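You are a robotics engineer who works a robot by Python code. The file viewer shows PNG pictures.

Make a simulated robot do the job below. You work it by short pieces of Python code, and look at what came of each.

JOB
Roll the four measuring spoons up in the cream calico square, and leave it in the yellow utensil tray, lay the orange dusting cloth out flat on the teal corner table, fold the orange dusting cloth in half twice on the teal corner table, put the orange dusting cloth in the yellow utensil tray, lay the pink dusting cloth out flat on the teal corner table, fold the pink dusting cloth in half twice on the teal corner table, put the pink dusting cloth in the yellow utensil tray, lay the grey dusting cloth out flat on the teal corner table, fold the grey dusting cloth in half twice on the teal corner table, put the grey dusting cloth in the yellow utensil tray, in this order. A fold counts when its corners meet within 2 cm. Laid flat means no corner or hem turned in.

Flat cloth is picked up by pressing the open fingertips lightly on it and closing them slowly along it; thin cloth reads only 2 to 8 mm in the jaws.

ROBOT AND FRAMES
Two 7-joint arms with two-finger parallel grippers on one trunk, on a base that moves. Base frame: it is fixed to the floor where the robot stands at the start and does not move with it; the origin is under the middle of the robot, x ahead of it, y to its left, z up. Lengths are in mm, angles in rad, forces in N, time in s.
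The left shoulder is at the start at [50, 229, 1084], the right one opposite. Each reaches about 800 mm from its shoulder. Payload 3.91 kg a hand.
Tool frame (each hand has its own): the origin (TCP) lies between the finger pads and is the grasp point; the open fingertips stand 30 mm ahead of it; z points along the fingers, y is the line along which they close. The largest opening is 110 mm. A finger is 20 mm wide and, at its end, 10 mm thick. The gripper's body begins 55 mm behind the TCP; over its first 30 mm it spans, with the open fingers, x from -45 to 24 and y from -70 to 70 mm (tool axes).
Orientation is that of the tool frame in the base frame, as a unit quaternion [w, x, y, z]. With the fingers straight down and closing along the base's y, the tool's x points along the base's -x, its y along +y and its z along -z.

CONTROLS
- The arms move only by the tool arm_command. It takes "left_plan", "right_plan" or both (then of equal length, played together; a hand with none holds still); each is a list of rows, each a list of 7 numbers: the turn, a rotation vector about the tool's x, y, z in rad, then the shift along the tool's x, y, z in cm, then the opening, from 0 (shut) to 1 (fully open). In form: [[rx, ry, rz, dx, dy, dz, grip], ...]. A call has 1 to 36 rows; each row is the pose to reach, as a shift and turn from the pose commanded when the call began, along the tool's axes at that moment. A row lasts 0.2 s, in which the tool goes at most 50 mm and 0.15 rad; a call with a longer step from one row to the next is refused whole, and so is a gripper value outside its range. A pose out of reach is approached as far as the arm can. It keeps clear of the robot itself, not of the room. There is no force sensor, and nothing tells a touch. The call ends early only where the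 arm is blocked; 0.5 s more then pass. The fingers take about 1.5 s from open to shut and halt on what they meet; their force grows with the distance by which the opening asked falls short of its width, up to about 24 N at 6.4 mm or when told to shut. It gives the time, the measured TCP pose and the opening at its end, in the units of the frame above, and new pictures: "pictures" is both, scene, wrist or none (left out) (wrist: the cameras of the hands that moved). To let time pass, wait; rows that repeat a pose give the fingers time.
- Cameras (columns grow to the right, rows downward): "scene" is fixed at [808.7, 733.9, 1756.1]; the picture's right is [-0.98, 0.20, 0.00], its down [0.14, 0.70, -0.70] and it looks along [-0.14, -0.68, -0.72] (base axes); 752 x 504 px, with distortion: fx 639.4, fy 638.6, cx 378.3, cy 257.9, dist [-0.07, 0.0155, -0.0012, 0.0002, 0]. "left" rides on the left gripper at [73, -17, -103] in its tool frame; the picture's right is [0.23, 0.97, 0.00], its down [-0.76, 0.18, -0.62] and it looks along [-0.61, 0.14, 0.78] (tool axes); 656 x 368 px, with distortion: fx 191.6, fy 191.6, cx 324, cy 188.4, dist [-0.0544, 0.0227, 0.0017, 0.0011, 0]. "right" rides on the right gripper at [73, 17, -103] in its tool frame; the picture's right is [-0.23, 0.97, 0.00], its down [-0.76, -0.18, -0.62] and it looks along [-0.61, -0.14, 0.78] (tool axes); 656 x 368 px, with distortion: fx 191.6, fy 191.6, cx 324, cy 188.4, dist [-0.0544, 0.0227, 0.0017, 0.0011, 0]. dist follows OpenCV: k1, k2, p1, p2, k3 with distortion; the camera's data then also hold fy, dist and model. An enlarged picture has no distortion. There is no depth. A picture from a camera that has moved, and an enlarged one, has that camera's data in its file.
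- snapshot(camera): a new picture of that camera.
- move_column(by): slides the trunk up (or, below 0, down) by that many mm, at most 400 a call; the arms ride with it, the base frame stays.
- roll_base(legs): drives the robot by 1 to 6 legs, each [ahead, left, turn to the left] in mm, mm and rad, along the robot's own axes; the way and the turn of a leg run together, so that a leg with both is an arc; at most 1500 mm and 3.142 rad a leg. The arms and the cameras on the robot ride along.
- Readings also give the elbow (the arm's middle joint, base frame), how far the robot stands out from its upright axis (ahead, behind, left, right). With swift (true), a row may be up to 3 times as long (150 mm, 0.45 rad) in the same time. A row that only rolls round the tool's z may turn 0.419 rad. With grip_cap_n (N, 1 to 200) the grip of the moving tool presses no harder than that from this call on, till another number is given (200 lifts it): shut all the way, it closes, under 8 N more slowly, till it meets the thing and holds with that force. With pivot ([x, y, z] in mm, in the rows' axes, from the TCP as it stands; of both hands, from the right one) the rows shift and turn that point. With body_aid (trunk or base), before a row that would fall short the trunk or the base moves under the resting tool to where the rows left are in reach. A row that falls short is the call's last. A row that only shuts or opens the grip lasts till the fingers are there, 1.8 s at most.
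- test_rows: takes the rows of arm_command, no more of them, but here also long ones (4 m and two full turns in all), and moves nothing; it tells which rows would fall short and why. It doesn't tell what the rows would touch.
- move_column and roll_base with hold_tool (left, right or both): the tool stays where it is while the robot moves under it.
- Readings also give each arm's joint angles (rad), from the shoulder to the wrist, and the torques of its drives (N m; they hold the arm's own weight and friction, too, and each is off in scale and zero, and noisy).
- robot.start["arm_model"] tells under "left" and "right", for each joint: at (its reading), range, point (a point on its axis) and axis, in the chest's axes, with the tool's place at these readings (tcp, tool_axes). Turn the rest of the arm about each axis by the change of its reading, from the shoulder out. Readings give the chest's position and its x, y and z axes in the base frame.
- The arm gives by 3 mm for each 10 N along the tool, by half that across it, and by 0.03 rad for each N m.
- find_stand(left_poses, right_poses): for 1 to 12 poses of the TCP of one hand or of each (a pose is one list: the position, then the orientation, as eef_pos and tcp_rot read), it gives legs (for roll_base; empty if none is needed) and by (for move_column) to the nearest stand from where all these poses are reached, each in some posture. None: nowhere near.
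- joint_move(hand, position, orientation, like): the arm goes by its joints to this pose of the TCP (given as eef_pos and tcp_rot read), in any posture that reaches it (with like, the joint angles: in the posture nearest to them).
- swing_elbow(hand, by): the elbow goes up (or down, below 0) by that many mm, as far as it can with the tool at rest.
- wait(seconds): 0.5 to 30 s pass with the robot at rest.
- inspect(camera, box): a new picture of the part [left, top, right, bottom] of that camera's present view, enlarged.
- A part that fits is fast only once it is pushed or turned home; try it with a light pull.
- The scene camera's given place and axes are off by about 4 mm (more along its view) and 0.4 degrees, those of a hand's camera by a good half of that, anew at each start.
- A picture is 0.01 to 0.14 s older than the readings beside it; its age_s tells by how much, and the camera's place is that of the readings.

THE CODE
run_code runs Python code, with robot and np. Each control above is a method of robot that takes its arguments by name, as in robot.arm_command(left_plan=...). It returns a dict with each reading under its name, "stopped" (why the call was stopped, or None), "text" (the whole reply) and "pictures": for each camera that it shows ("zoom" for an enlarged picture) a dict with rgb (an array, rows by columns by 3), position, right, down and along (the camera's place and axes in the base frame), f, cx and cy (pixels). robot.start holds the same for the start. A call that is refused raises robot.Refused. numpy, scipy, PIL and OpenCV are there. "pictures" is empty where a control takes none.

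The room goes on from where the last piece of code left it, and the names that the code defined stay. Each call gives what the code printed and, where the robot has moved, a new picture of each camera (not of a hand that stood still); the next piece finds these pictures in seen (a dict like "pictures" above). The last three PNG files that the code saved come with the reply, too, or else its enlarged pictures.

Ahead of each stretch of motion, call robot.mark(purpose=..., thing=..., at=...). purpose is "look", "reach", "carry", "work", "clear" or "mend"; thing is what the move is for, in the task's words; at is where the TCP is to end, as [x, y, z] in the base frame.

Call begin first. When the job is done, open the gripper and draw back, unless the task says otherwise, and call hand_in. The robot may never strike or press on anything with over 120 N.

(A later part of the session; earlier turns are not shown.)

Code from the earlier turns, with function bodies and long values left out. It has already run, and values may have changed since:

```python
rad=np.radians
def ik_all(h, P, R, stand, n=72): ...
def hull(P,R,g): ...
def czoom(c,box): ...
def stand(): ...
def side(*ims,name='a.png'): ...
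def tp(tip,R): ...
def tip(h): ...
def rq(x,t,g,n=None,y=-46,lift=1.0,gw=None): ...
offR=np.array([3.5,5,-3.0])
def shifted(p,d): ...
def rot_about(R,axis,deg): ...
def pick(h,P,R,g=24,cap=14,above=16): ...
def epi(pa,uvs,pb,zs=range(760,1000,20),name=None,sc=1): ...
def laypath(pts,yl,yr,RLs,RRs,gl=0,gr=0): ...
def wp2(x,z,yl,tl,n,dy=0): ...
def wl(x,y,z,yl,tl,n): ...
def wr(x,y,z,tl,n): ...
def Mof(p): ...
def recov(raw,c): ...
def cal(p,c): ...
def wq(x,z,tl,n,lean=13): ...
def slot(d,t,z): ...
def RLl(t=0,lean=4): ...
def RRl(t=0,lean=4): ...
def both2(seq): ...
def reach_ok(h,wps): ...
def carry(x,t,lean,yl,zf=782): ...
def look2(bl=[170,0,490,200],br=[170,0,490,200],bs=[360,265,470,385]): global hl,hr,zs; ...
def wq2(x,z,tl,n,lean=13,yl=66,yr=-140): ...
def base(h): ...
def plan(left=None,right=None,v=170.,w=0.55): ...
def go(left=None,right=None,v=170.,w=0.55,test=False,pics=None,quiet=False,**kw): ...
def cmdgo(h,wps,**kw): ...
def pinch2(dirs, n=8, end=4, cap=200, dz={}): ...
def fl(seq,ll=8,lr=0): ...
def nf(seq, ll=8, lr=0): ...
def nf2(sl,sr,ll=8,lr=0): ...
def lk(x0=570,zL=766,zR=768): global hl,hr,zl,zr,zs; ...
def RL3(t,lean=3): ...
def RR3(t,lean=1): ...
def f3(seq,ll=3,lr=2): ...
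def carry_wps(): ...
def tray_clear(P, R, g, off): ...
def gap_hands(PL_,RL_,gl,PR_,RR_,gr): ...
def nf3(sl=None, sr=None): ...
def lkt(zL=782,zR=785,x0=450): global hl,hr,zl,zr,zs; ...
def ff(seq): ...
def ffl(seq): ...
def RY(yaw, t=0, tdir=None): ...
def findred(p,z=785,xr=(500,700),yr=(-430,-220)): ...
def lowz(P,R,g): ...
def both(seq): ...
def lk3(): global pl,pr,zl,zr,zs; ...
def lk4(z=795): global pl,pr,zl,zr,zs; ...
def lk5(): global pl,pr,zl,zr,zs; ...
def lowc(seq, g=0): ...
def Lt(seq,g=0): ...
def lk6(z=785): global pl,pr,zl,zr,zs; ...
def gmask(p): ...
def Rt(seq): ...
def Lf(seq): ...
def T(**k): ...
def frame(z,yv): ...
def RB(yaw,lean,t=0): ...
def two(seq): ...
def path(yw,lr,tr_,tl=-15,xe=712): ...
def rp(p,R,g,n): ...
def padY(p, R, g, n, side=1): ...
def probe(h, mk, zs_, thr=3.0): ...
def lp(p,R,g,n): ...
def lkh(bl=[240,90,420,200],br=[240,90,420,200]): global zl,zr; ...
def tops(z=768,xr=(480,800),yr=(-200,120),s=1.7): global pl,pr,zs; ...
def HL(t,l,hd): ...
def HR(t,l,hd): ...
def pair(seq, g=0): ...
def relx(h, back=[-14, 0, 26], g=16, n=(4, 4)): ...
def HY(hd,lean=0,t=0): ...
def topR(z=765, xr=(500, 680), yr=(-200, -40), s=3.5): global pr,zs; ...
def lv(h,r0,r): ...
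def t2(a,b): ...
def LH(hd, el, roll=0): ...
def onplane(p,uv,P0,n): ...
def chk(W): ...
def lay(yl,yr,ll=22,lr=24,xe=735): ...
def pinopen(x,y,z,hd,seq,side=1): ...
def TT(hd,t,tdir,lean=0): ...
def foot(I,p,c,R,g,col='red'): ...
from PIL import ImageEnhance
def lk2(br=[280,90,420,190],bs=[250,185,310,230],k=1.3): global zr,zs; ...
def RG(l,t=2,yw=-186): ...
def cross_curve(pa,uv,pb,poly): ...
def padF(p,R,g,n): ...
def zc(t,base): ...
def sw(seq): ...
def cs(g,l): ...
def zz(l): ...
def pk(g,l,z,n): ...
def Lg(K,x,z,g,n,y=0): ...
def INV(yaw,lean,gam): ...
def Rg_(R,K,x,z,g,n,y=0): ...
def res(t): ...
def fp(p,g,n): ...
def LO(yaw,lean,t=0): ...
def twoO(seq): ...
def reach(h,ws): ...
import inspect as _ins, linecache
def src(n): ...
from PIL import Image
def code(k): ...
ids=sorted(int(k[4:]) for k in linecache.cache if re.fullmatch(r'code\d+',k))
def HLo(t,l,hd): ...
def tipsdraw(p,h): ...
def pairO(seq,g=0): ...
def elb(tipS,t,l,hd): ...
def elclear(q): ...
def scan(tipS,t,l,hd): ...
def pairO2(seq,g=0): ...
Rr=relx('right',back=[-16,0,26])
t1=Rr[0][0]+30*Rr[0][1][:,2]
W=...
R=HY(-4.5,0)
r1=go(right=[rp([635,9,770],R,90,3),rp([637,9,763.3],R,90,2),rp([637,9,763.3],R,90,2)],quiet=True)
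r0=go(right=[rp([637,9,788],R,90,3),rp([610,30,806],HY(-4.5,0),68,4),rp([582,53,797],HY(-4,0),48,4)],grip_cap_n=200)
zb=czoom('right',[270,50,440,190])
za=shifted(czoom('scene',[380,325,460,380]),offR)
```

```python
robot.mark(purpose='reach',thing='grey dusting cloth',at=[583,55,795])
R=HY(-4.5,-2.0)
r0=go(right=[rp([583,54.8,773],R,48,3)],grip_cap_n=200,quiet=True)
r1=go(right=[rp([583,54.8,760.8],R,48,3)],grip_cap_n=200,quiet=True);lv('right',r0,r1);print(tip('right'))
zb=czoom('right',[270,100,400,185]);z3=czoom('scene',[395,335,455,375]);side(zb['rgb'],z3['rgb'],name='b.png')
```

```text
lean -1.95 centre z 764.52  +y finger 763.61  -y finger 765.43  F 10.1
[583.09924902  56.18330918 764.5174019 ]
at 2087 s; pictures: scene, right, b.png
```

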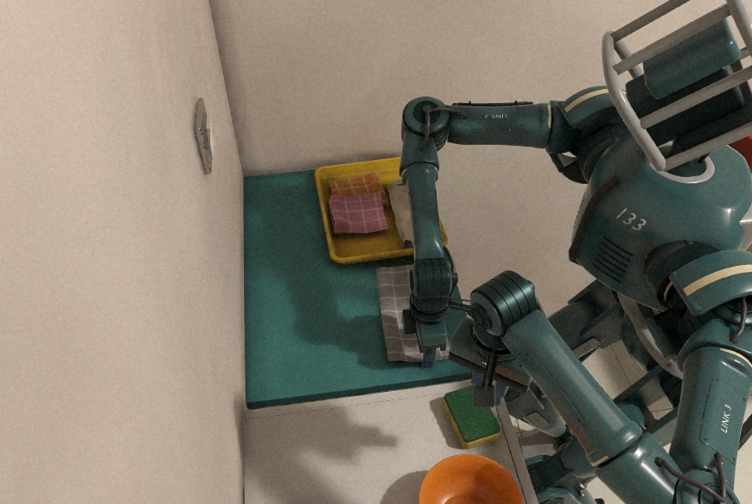

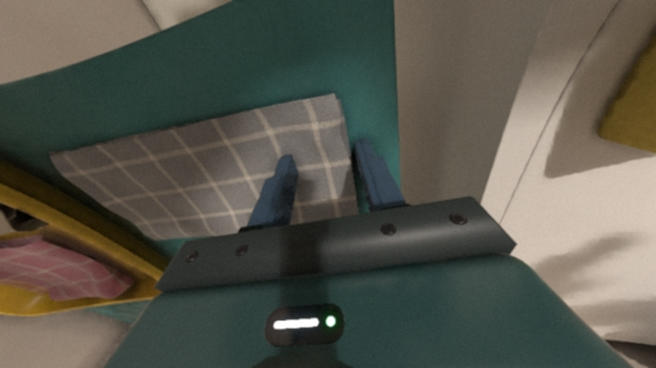

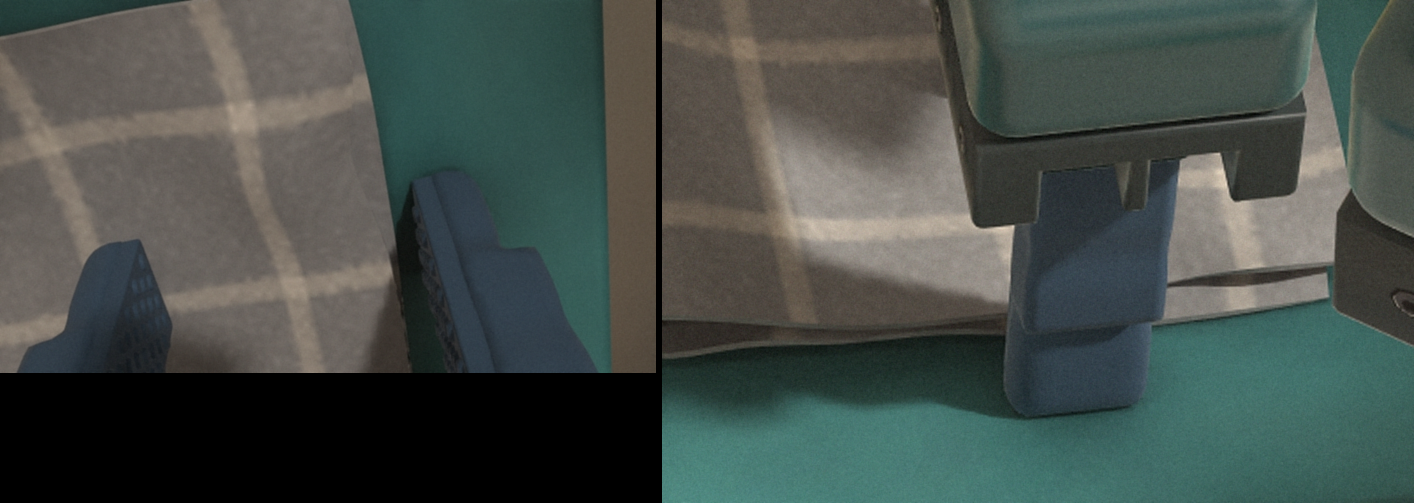

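```python
robot.mark(purpose='work',thing='fold the grey dusting cloth in half again',at=[565,-110,815])
def cs2(g,l,n,z=760.8): return rp([583-(48-g)*0.35*0.078,54.8-(48-g)*0.35,z],HY(-4.5,l),g,n)
r2=go(right=[cs2(38,-2.4,3),cs2(28,-3.0,3)],grip_cap_n=200,quiet=True);lv('right',r0,r2)
zb=czoom('right',[260,80,400,185]);z3=czoom('scene',[385,325,460,380]);side(zb['rgb'],z3['rgb'],name='b.png')
```

```text
lean -2.63 centre z 764.23  +y finger 763.48  -y finger 764.98  F 7.2
at 2089 s; pictures: scene, right, b.png
```

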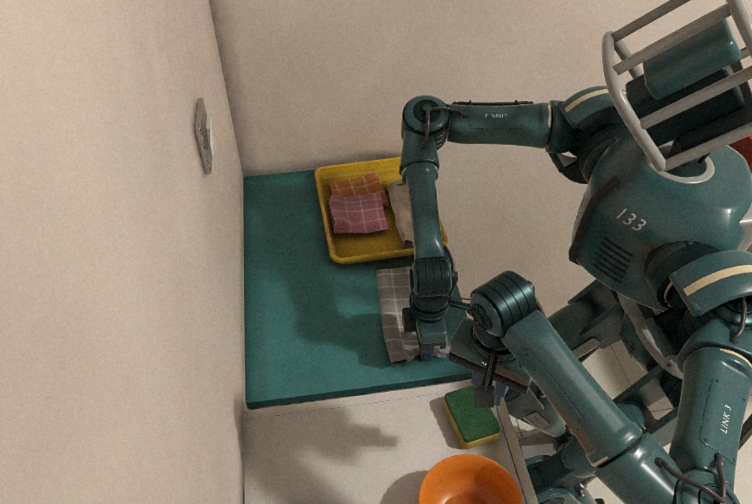

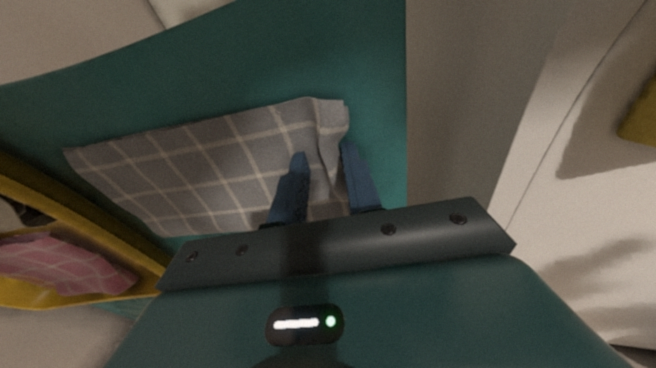

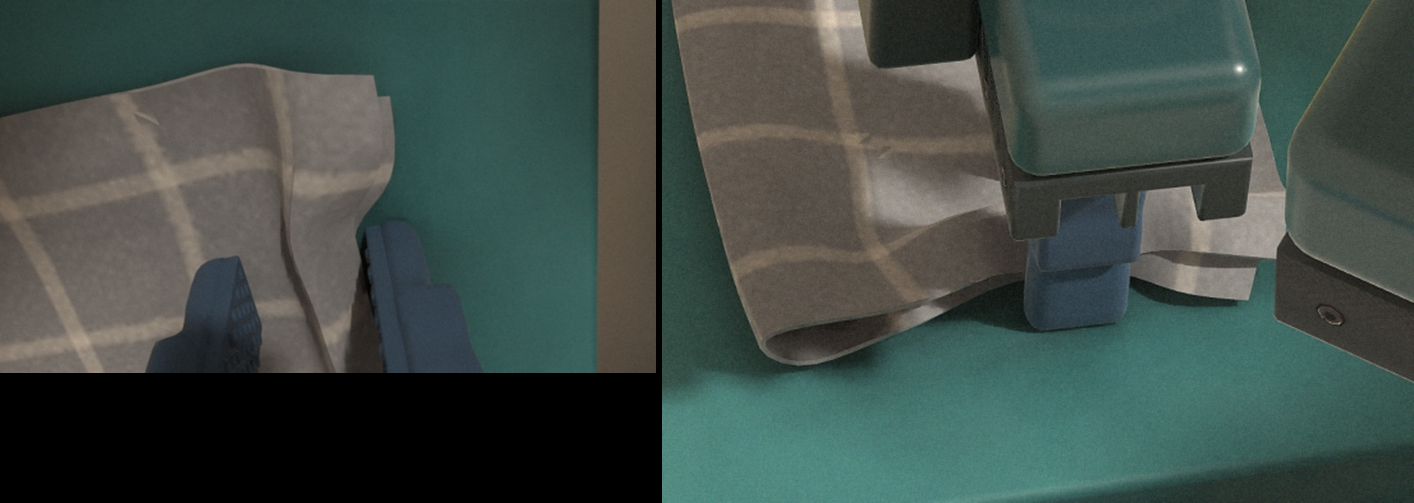

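```python
r2=go(right=[cs2(16,-3.4,4),cs2(7,-3.4,3)],grip_cap_n=200,quiet=True);lv('right',r0,r2)
r=pinch2({'right':[0,0,0]},n=2,end=0,cap=7)
r=go(right=[rp([582,40,768],HY(-4.5,-2.5),0,2),rp([581.5,39,792],HY(-4.5,0),0,3)],grip_cap_n=7)
zb=czoom('right',[260,70,410,185]);z3=czoom('scene',[370,310,460,380]);side(zb['rgb'],z3['rgb'],name='b.png')
topR(765.5,(490,690),(-190,100),2.5)
```

```text
lean -3.10 centre z 764.74  +y finger 764.27  -y finger 765.22  F 10.5
t 2091.3 stopped: None
  right [582.3, 44.2, 794.7] z [-0.   -0.05 -1.  ] x [-1.    0.08 -0.  ] w 12.2 elb [ 527. -220. 1095.] q [ 1.63  0.26 -1.96  1.75 -1.59  1.24 -1.62]
t 2092.7 stopped: None
  right [581.5, 40.1, 822.4] z [ 0.  0. -1.] x [-1.    0.08 -0.  ] w 9.2 elb [ 521. -239. 1107.] q [ 1.67  0.32 -1.91  1.81 -1.56  1.24 -1.64]
at 2093 s; pictures: scene, right, b.png, a.png
```

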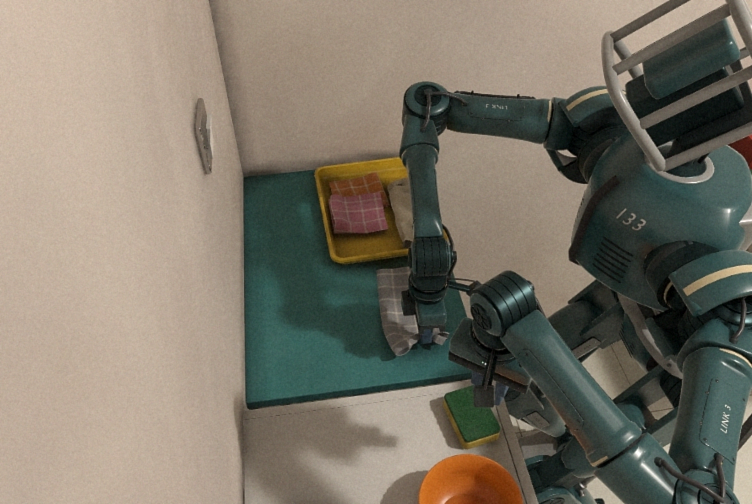

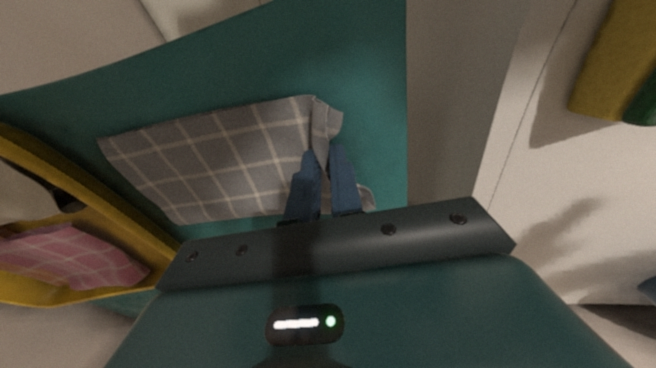

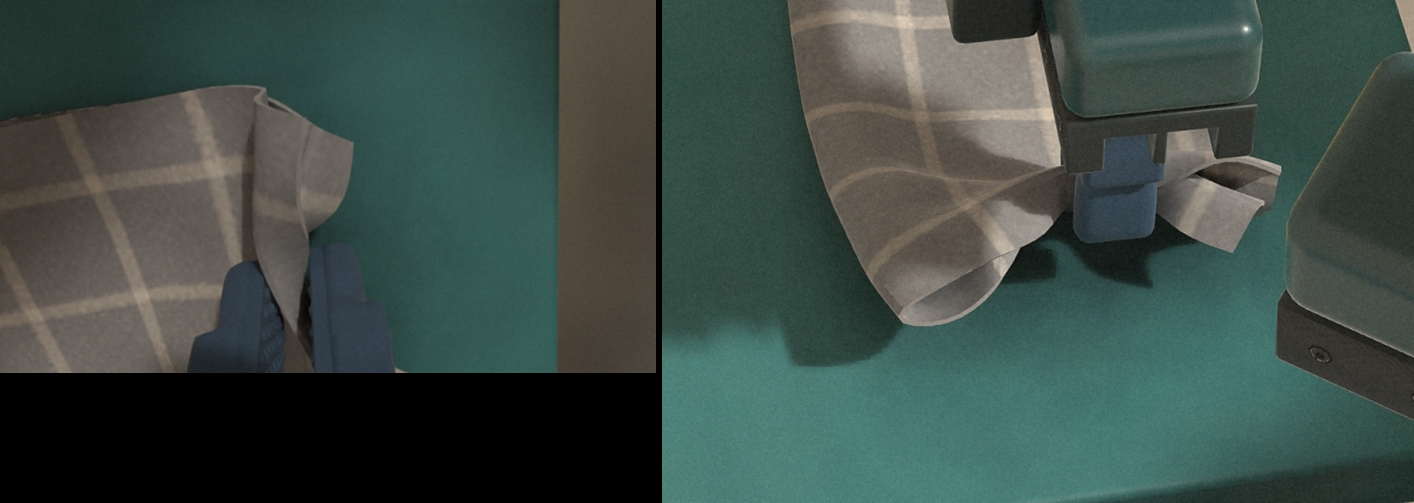

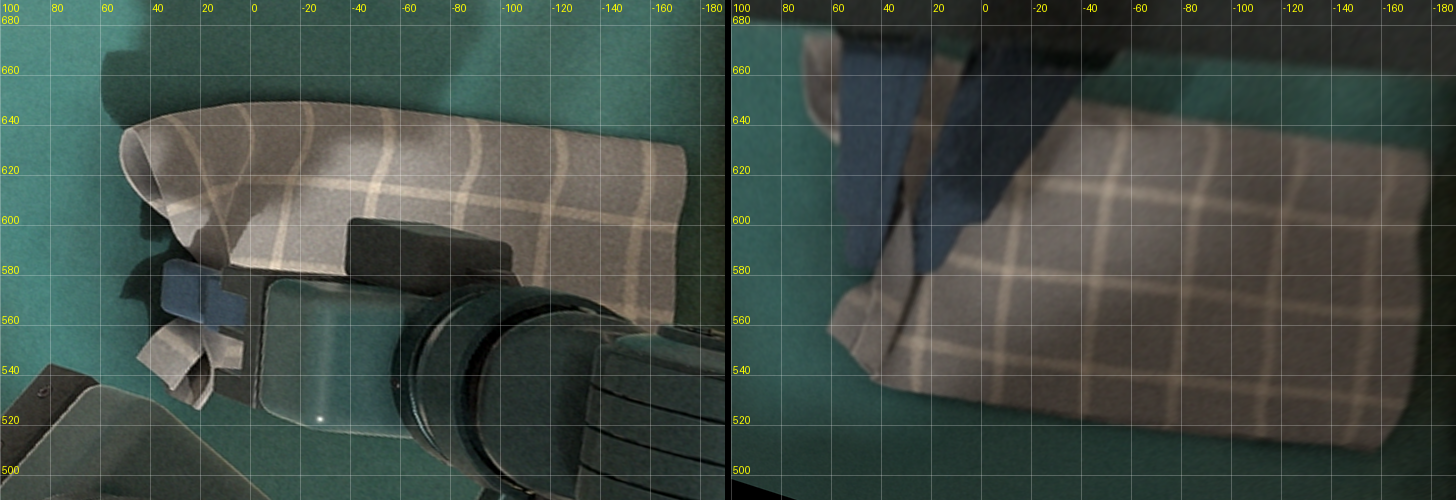

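```python
W=[rp([578,10,822],HY(-5,6),0,4),rp([573,-33,835],HY(-6,16),0,4),rp([568,-74,825],HY(-7,26),0,4),rp([564,-104,797],HY(-7,32),0,4)]
tr,n=plan(None,W);print(min((tray_clear(*b,offR+np.array([-15,0,0])) for b in tr['right']),key=lambda q:q[0]))
if go(right=W,test=True):
    r=go(right=W,grip_cap_n=7)
    topR(767,(490,690),(-190,40),2.6)
    z1=czoom('scene',[360,250,460,340]);z2=czoom('right',[230,60,430,200]);side(z1['rgb'],z2['rgb'],name='b.png')
```

```text
(26.7, array([ 584., -119.,  795.]))
right rows 16 min tip z 792 body z 832 max x 631 y -253..105
every row is in reach
t 2096.4 stopped: None
  right [561.8, -119.1, 822.4] z [ 0.07  0.53 -0.85] x [-0.99  0.12  0.  ] w 5.3 elb [ 352. -429. 1071.] q [ 1.49  1.17 -1.84  2.06 -1.37  0.84 -2.33]
at 2096 s; pictures: scene, right, a.png, b.png
```

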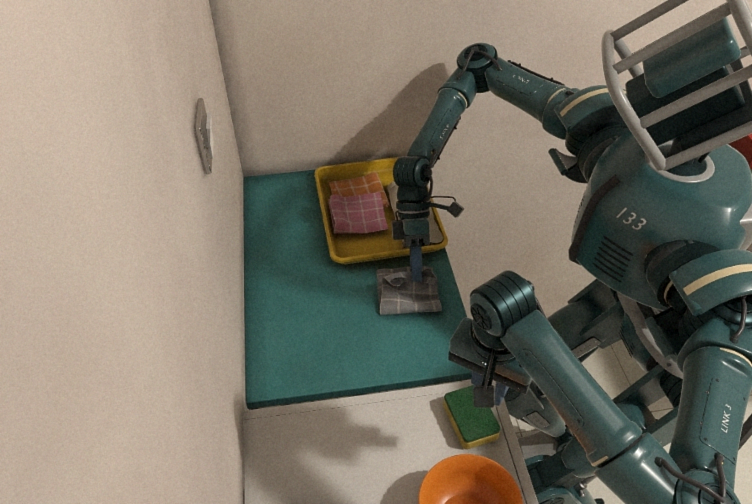

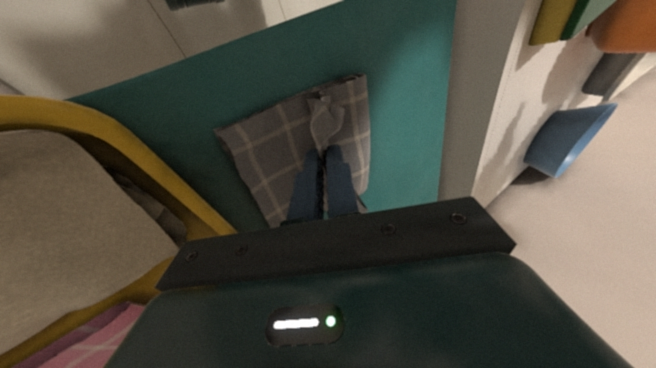

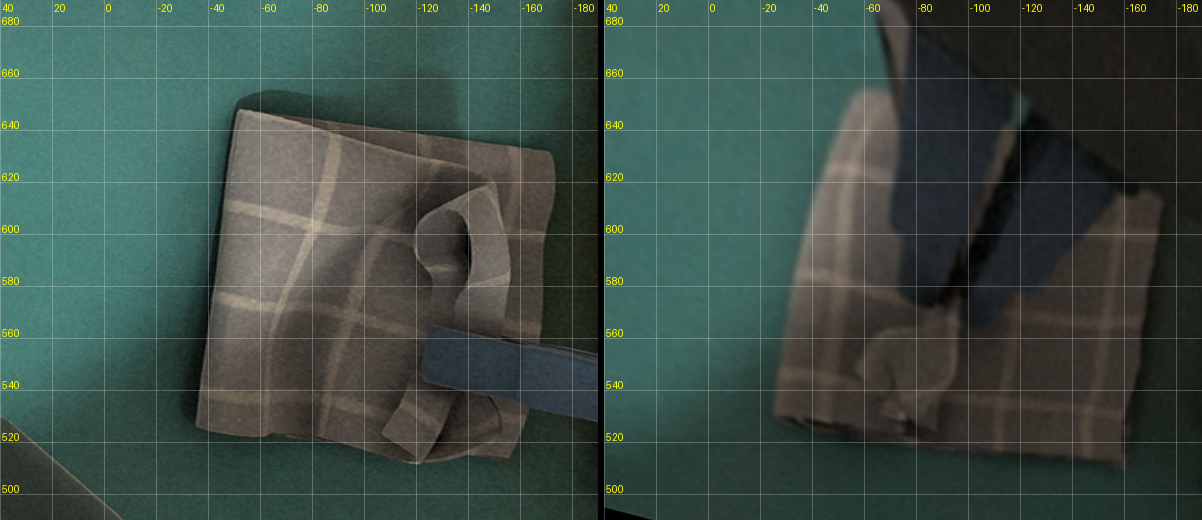

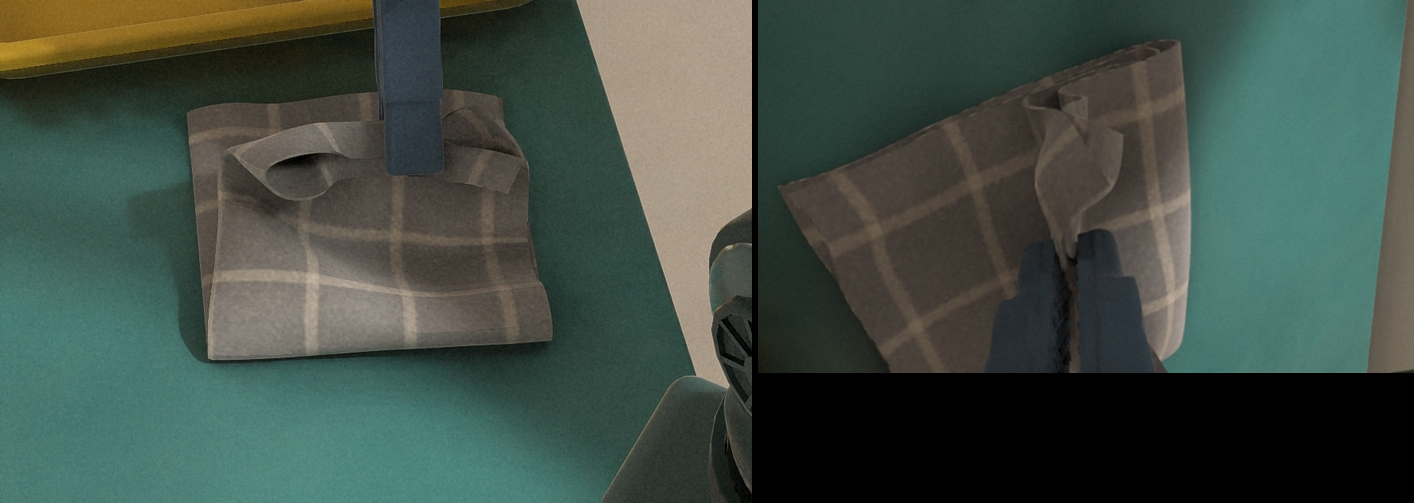

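```python
W=[rp([562,-122,799],HY(-7.5,34),0,3),rp([561,-130,788],HY(-7.5,35),0,3)]
tr,n=plan(None,W);print(min((tray_clear(*b,offR+np.array([-15,0,0])) for b in tr['right']),key=lambda q:q[0]))
print(np.round(hull(*W[-1][:3])[1].min(0)))
if go(right=W,test=True):
    r=go(right=W,grip_cap_n=7)
    topR(769,(490,690),(-190,0),3.0)
    z1=czoom('scene',[365,255,455,330]);z2=czoom('right',[240,60,420,190]);side(z1['rgb'],z2['rgb'],name='b.png')
```

```text
(17.3, array([ 581., -144.,  785.]))
[ 454. -284.  817.]
right rows 6 min tip z 782 body z 817 max x 610 y -284..-93
every row is in reach
t 2097.9 stopped: None
  right [558.6, -146.5, 812.4] z [ 0.07  0.57 -0.82] x [-0.99  0.13  0.  ] w 5.3 elb [ 328. -438. 1066.] q [ 1.44  1.25 -1.82  2.02 -1.27  0.82 -2.51]
at 2098 s; pictures: scene, right, a.png, b.png
```

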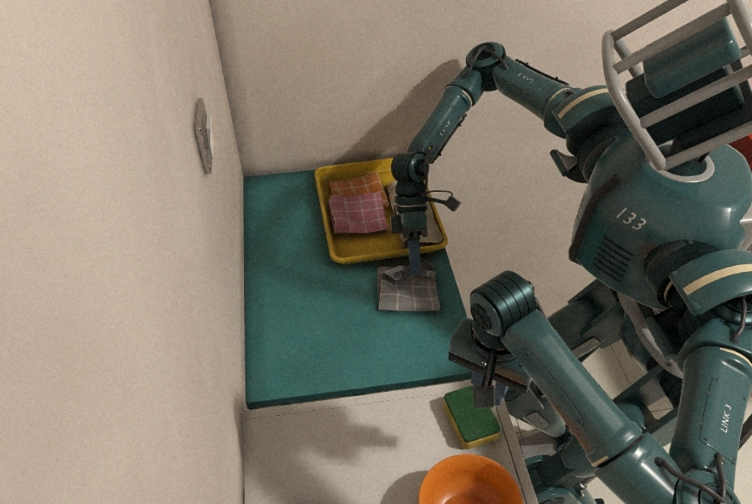

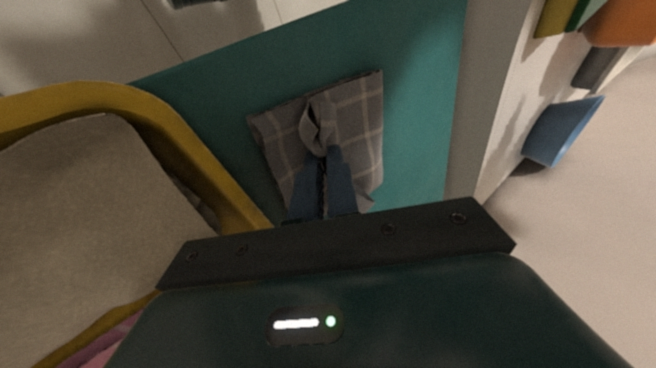

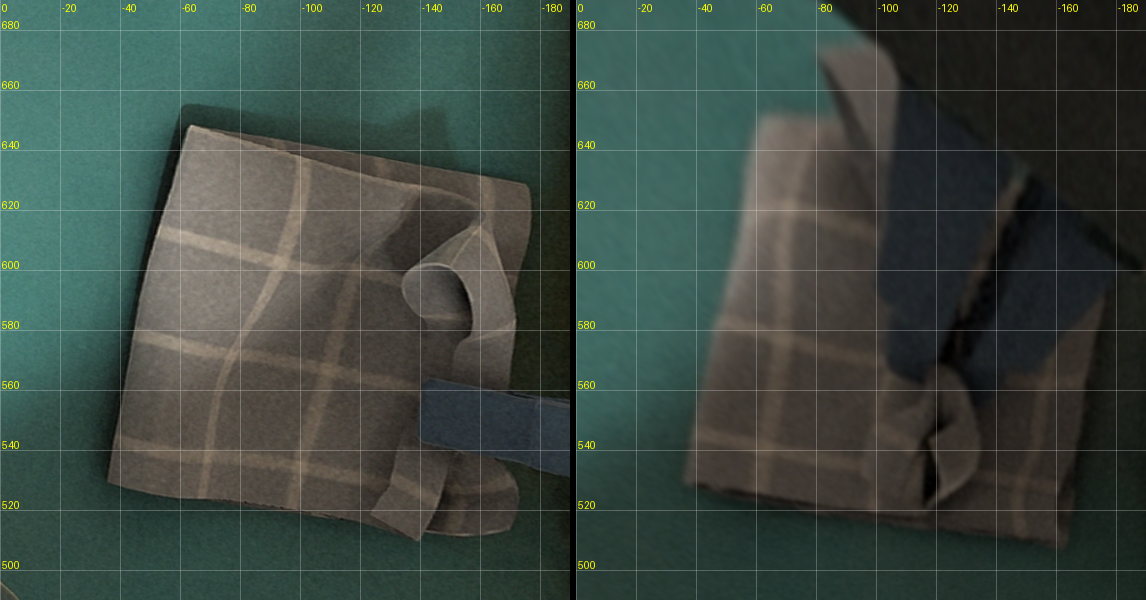

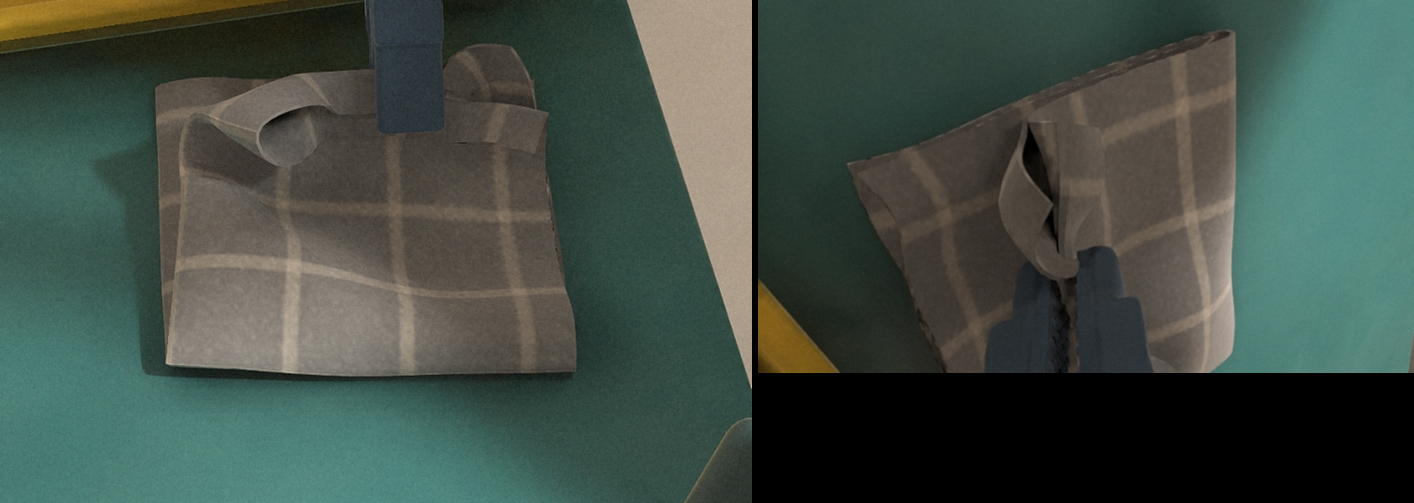

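```python
R=HY(-7.5,34)
W=[padY([561,-132,788],R,18,5,1),padY([559.5,-149,791],HY(-7.5,25),18,4,1),padY([558,-162,810],HY(-7.5,17),16,3,1),rp([562,-145,838],HY(-7.5,5),14,3),rp([568,-90,835],HY(-8,-4),8,4)]
tr,n=plan(None,W);print([tray_clear(*b,offR+np.array([-15,0,0]))[0] for b in tr['right']],min(lowz(*b) for b in tr['right']))
if go(right=W,test=True) and min(tray_clear(*b,offR+np.array([-15,0,0]))[0] for b in tr['right'])>0:
    robot.mark(purpose='clear',thing='grey dusting cloth',at=[568,-90,865])
    r=go(right=W,grip_cap_n=200);robot.wait(seconds=1)
    topR(768,(490,690),(-190,0),3.0)
    z1=shifted(czoom('scene',[365,255,455,330]),offR);z2=czoom('right',[200,70,380,190]);side(z1['rgb'],z2['rgb'],name='b.png')
```

```text
[15.5, 13.3, 10.9, 8.8, 7.3, 7.8, 3.0, 6.2, 2.4, 8.2, -1.0, 8.4, 30.9, 64.1, 71.5, 71.9, 71.3, 69.8, 69.0] 772.3425987028193
right rows 19 min tip z 772 body z 814 max x 624 y -294..-6
every row is in reach
at 2098 s; pictures: scene
```

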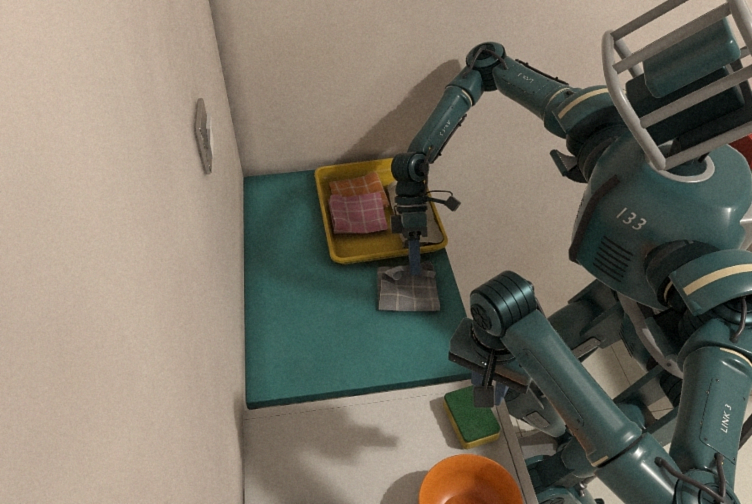

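```python
W=[padY([561,-131,788],HY(-7.5,32),17,5,1),padY([560,-144,791],HY(-7.5,21),16,4,1),padY([559,-149,812],HY(-7.5,12),14,3,1),rp([563,-135,836],HY(-7.5,3),12,3),rp([568,-85,835],HY(-8,-4),8,4)]
tr,n=plan(None,W);cl=[tray_clear(*b,offR+np.array([-15,0,0]))[0] for b in tr['right']];print(cl,min(lowz(*b) for b in tr['right']))
if go(right=W,test=True) and min(cl)>5:
    robot.mark(purpose='clear',thing='grey dusting cloth',at=[568,-85,865])
    r=go(right=W,grip_cap_n=200);robot.wait(seconds=1)
    topR(768,(490,690),(-190,0),3.0)
    z1=shifted(czoom('scene',[365,255,455,330]),offR);z2=czoom('right',[200,70,380,190]);side(z1['rgb'],z2['rgb'],name='b.png')
```

```text
[15.7, 13.8, 11.8, 10.0, 8.7, 9.3, 11.0, 13.5, 13.5, 20.5, 30.7, 41.1, 53.1, 64.6, 70.2, 70.6, 70.1, 69.4, 69.0] 773.6921798657036
right rows 19 min tip z 774 body z 817 max x 624 y -287..-1
every row is in reach
t 2102.3 stopped: None
  right [568.2, -82.3, 865.2] z [-0.01 -0.07 -1.  ] x [-0.99  0.14  0.  ] w 7.4 elb [ 463. -343. 1121.] q [ 1.74  0.71 -1.87  2.04 -1.55  1.41 -1.74]
at 2103 s; pictures: scene, right, a.png, b.png
```

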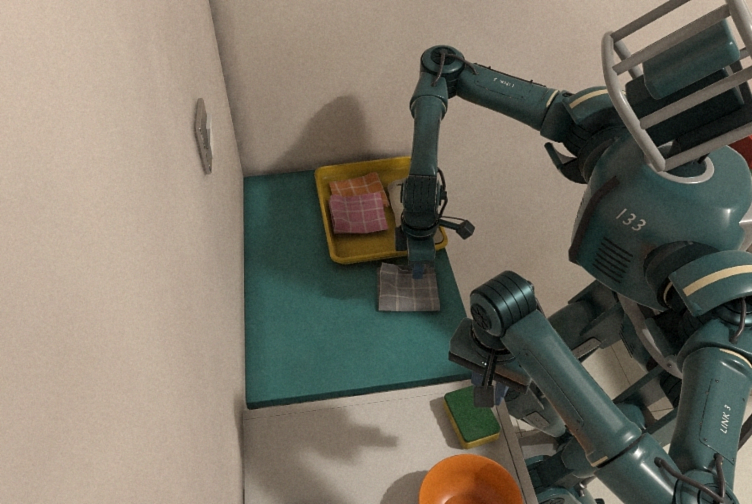

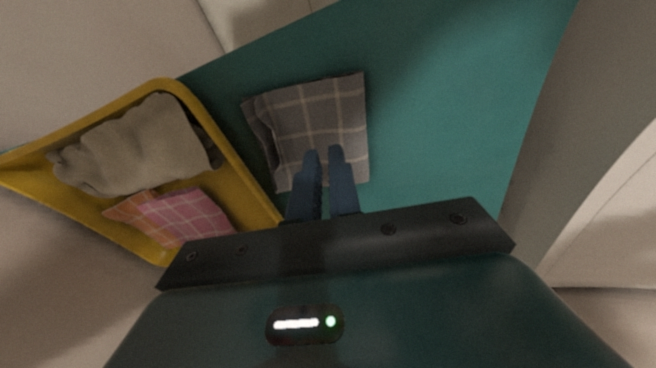

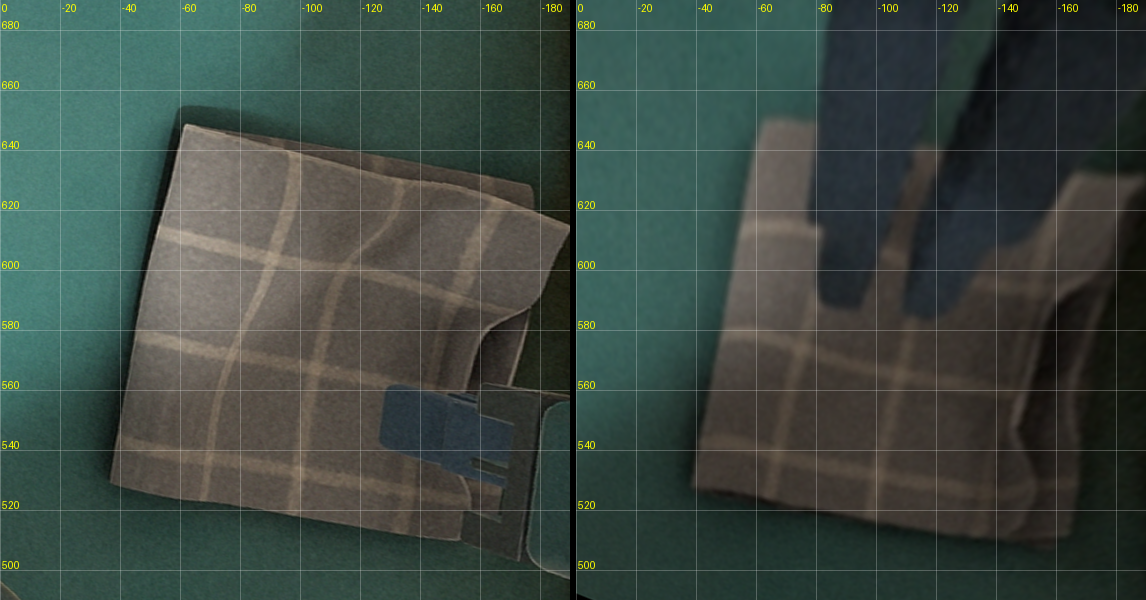

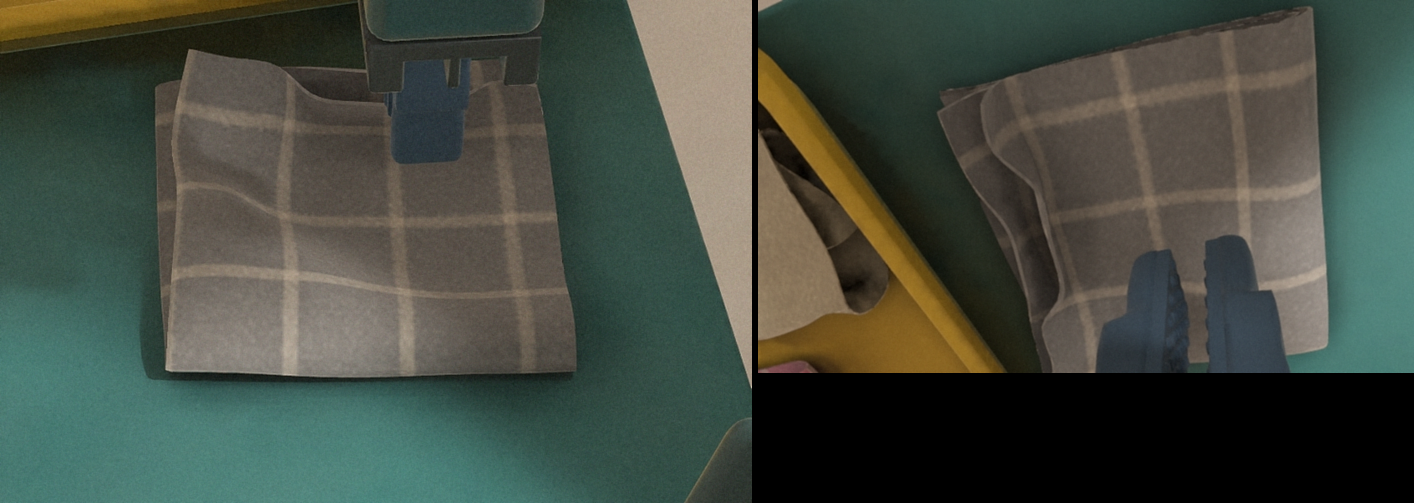

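```python
def zz(l): return 762.6+10*np.sin(rad(abs(l)))
px,py,hd=547,-54,-7.5
W0=[padY([552,-57,808],HY(hd,-10),6,3),padY([px,py,781],HY(hd,-12),4,3)]
W1=[padY([px,py,zz(-12)],HY(hd,-12),4,3)]
W2=[padY([px,py,zz(l)],HY(hd,l),g,n) for g,l,n in[(25,-12,3),(48,-7.5,3),(72,-3.4,4),(99,-1.4,4)]]
tr,n=plan(None,W0+W1+W2);print([tray_clear(*b,offR+np.array([-15,0,0])) for b in tr['right']][-2:])
P,R,g=W2[-1][:3];print([np.round(P+R@np.array([0,-s*(g/2+t),z])) for s in(np.sign(R[1,1]),) for t,z in[(10,30),(16,0),(18,-15)]])
if T(right=W0+W1+W2):
    robot.mark(purpose='work',thing='fold the grey dusting cloth in half again',at=[541,-103,794])
    r0=go(right=W0,grip_cap_n=200,quiet=True)
    r1=go(right=W1,quiet=True);lv('right',r0,r1)
    r1=go(right=W2,quiet=True);lv('right',r0,r1)
    z1=shifted(czoom('scene',[365,255,455,330]),offR);z2=czoom('right',[190,60,430,210]);side(z1['rgb'],z2['rgb'],name='b.png')
```

```text
[(-2.4, array([570., -52., 766.])), (-2.4, array([570., -50., 766.]))]
[array([ 533., -162.,  766.]), array([ 532., -167.,  796.]), array([ 532., -169.,  811.])]
  lean -11.98 centre z 770.75  +y finger 769.75  -y finger 771.76  F 17.6
  lean 0.02 centre z 769.30  +y finger 769.32  -y finger 769.28  F 21.7
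at 2109 s; pictures: scene, right, b.png
```

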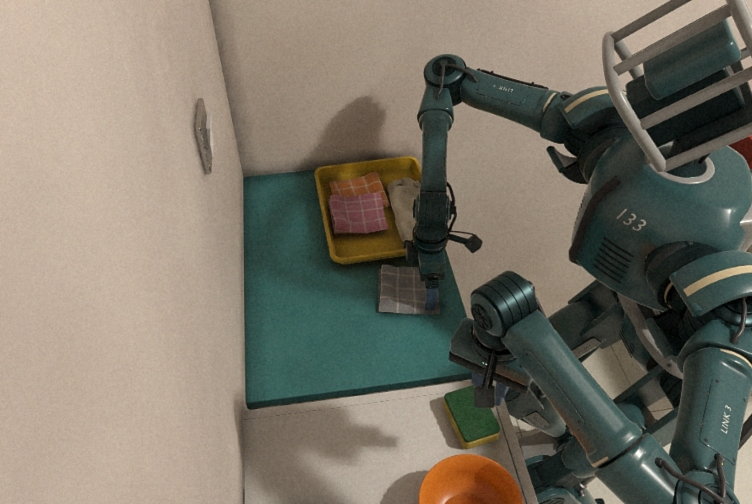

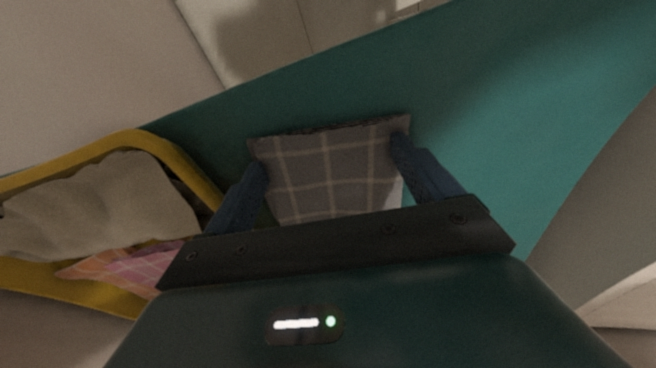

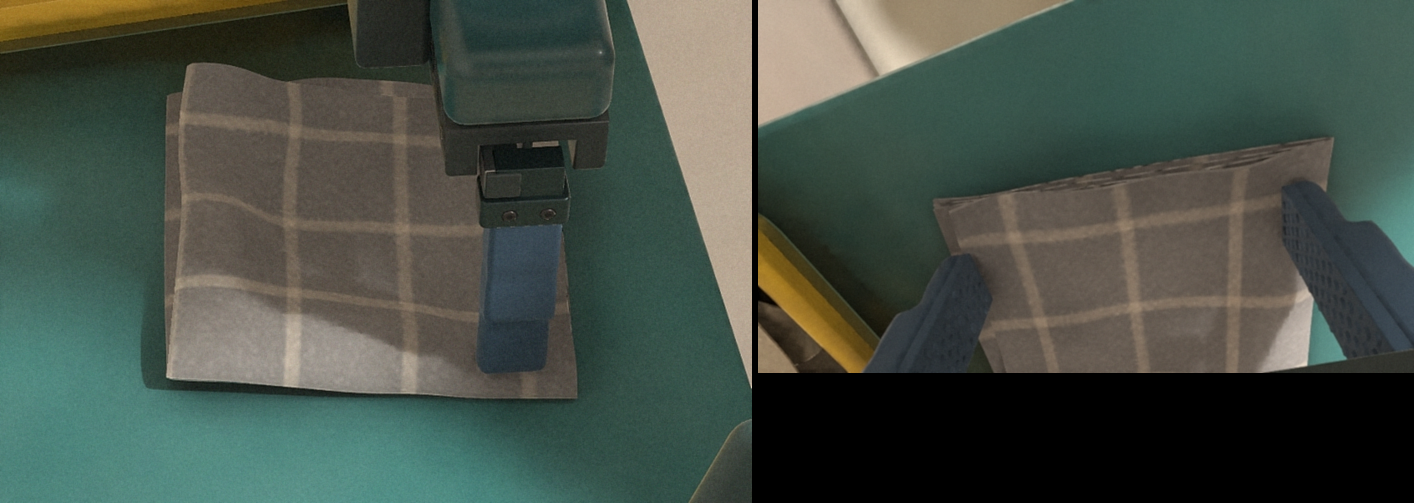

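```python
robot.mark(purpose='clear',thing='grey dusting cloth',at=[586,-58,862])
t_=tip('right')
r=go(right=[rp(t_+[0,0,22],HY(-7.5,-0.5),99,2),rp([560,-85,820],HY(-9,-1),74,4),rp([586,-58,832],HY(-11,-1.2),52,3)],grip_cap_n=200)
robot.wait(seconds=3)
topR(769,(490,690),(-190,0),3.0)
z1=shifted(czoom('scene',[365,255,455,330]),offR);z2=czoom('right',[190,65,390,200]);side(z1['rgb'],ImageEnhance.Brightness(Image.fromarray(z2['rgb'])).enhance(1.4),name='b.png')
ks2=[i for i in ids if 'pink' in code('code%d'%i) and 'tray' in code('code%d'%i) and 'robot.mark' in code('code%d'%i)];print(ks2)
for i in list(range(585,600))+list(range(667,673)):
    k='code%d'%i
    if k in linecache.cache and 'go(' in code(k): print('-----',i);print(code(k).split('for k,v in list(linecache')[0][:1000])
```

```text
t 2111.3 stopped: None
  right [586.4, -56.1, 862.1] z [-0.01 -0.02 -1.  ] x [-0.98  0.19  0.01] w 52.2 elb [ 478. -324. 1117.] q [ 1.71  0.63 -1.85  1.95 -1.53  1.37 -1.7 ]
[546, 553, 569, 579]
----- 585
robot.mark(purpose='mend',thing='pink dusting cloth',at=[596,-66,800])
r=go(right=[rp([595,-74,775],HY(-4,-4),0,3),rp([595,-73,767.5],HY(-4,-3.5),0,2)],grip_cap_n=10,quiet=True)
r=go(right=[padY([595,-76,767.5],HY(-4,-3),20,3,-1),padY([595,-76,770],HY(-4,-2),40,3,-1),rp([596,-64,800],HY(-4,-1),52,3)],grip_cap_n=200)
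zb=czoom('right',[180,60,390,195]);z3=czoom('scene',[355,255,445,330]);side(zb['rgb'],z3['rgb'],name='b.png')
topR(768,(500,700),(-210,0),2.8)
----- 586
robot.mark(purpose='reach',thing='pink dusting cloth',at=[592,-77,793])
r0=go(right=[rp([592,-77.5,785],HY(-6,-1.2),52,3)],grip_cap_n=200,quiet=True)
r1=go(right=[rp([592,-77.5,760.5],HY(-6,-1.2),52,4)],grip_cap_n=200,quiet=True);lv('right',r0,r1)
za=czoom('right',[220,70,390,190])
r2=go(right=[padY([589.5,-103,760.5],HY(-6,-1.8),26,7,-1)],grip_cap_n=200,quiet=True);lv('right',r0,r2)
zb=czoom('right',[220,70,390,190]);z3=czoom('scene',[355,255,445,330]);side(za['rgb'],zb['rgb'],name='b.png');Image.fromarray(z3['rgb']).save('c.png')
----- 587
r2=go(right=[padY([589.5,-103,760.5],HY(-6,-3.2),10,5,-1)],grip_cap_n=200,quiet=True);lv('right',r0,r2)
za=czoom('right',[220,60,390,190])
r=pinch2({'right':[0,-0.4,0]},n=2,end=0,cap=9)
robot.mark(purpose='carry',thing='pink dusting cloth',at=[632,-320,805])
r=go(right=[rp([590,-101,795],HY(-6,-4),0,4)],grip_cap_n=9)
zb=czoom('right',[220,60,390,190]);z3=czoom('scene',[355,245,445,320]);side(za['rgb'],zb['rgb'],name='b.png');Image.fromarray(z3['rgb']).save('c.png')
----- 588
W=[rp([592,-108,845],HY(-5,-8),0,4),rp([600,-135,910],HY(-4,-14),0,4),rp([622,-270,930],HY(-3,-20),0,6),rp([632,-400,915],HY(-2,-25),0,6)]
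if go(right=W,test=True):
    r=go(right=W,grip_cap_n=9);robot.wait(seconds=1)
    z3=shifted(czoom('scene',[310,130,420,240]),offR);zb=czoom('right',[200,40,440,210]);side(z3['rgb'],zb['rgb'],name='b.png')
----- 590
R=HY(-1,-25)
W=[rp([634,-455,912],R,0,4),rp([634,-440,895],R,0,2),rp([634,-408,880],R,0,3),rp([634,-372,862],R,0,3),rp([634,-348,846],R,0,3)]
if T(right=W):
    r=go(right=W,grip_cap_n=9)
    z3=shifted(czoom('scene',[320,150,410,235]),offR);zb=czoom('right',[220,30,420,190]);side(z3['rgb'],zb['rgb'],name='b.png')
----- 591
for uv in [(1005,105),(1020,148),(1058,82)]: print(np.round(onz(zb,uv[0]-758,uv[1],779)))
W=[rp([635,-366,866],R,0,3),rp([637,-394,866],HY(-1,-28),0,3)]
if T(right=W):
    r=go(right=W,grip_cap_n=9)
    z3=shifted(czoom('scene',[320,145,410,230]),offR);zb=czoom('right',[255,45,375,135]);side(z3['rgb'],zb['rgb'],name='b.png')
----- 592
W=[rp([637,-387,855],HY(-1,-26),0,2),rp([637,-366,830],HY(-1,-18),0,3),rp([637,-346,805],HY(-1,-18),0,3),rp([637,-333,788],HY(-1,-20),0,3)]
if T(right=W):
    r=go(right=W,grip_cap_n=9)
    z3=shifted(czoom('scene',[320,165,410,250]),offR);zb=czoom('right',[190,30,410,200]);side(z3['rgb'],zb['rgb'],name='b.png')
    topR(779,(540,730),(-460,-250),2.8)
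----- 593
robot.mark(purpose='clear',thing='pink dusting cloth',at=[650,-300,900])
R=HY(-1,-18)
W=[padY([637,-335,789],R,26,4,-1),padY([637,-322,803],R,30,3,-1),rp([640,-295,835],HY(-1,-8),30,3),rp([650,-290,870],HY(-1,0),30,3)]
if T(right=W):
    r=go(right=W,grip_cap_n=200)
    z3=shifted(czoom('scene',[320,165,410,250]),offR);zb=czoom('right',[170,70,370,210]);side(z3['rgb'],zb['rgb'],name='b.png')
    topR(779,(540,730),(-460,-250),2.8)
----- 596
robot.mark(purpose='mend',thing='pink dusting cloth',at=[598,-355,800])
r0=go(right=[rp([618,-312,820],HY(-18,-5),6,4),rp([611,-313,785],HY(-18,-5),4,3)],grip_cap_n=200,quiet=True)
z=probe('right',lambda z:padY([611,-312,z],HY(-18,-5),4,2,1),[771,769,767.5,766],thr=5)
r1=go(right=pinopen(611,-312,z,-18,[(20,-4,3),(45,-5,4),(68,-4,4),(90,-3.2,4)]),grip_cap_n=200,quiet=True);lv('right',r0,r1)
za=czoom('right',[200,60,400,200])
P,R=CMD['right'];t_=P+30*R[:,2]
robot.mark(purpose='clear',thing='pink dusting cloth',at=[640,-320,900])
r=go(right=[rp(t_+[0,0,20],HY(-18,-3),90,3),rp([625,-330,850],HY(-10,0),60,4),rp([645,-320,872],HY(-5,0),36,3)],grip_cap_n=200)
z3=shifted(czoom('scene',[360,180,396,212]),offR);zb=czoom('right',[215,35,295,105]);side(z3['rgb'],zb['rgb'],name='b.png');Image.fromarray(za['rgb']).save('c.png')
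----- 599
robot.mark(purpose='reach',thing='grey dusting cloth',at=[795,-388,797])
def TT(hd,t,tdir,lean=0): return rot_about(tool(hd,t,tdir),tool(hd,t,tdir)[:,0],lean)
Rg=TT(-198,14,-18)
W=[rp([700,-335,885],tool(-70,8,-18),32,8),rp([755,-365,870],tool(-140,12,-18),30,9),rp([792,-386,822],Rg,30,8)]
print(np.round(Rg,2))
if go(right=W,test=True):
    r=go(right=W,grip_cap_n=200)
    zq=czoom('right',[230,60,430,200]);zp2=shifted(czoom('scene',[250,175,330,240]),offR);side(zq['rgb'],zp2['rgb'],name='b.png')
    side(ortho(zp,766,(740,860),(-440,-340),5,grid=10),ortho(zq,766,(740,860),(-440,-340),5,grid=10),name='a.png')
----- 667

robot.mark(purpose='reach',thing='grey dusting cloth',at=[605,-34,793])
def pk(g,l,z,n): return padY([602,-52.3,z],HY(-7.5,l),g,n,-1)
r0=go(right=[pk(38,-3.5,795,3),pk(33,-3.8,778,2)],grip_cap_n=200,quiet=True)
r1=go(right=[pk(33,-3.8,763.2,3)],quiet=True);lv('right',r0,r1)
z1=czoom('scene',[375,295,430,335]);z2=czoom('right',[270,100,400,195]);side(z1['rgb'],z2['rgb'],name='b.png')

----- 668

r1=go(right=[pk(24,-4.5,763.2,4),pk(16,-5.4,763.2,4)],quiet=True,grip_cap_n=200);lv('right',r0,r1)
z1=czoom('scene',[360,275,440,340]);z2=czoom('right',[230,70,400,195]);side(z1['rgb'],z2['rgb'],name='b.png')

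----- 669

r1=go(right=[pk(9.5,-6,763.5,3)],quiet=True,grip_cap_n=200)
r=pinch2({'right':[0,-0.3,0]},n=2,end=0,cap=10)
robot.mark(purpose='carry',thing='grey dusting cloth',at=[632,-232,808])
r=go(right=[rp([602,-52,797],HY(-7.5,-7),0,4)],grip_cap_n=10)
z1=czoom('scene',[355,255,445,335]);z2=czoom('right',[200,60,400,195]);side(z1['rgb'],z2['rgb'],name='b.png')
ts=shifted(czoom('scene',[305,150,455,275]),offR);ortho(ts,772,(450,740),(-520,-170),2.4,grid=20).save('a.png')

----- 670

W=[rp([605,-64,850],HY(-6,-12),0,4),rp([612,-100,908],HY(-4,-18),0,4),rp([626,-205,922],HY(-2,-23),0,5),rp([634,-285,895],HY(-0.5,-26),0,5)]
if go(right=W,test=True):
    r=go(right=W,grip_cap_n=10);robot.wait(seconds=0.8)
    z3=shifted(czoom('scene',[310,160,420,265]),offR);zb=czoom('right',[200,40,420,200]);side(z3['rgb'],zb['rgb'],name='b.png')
at 2114 s; pictures: scene, right, a.png, b.png
```

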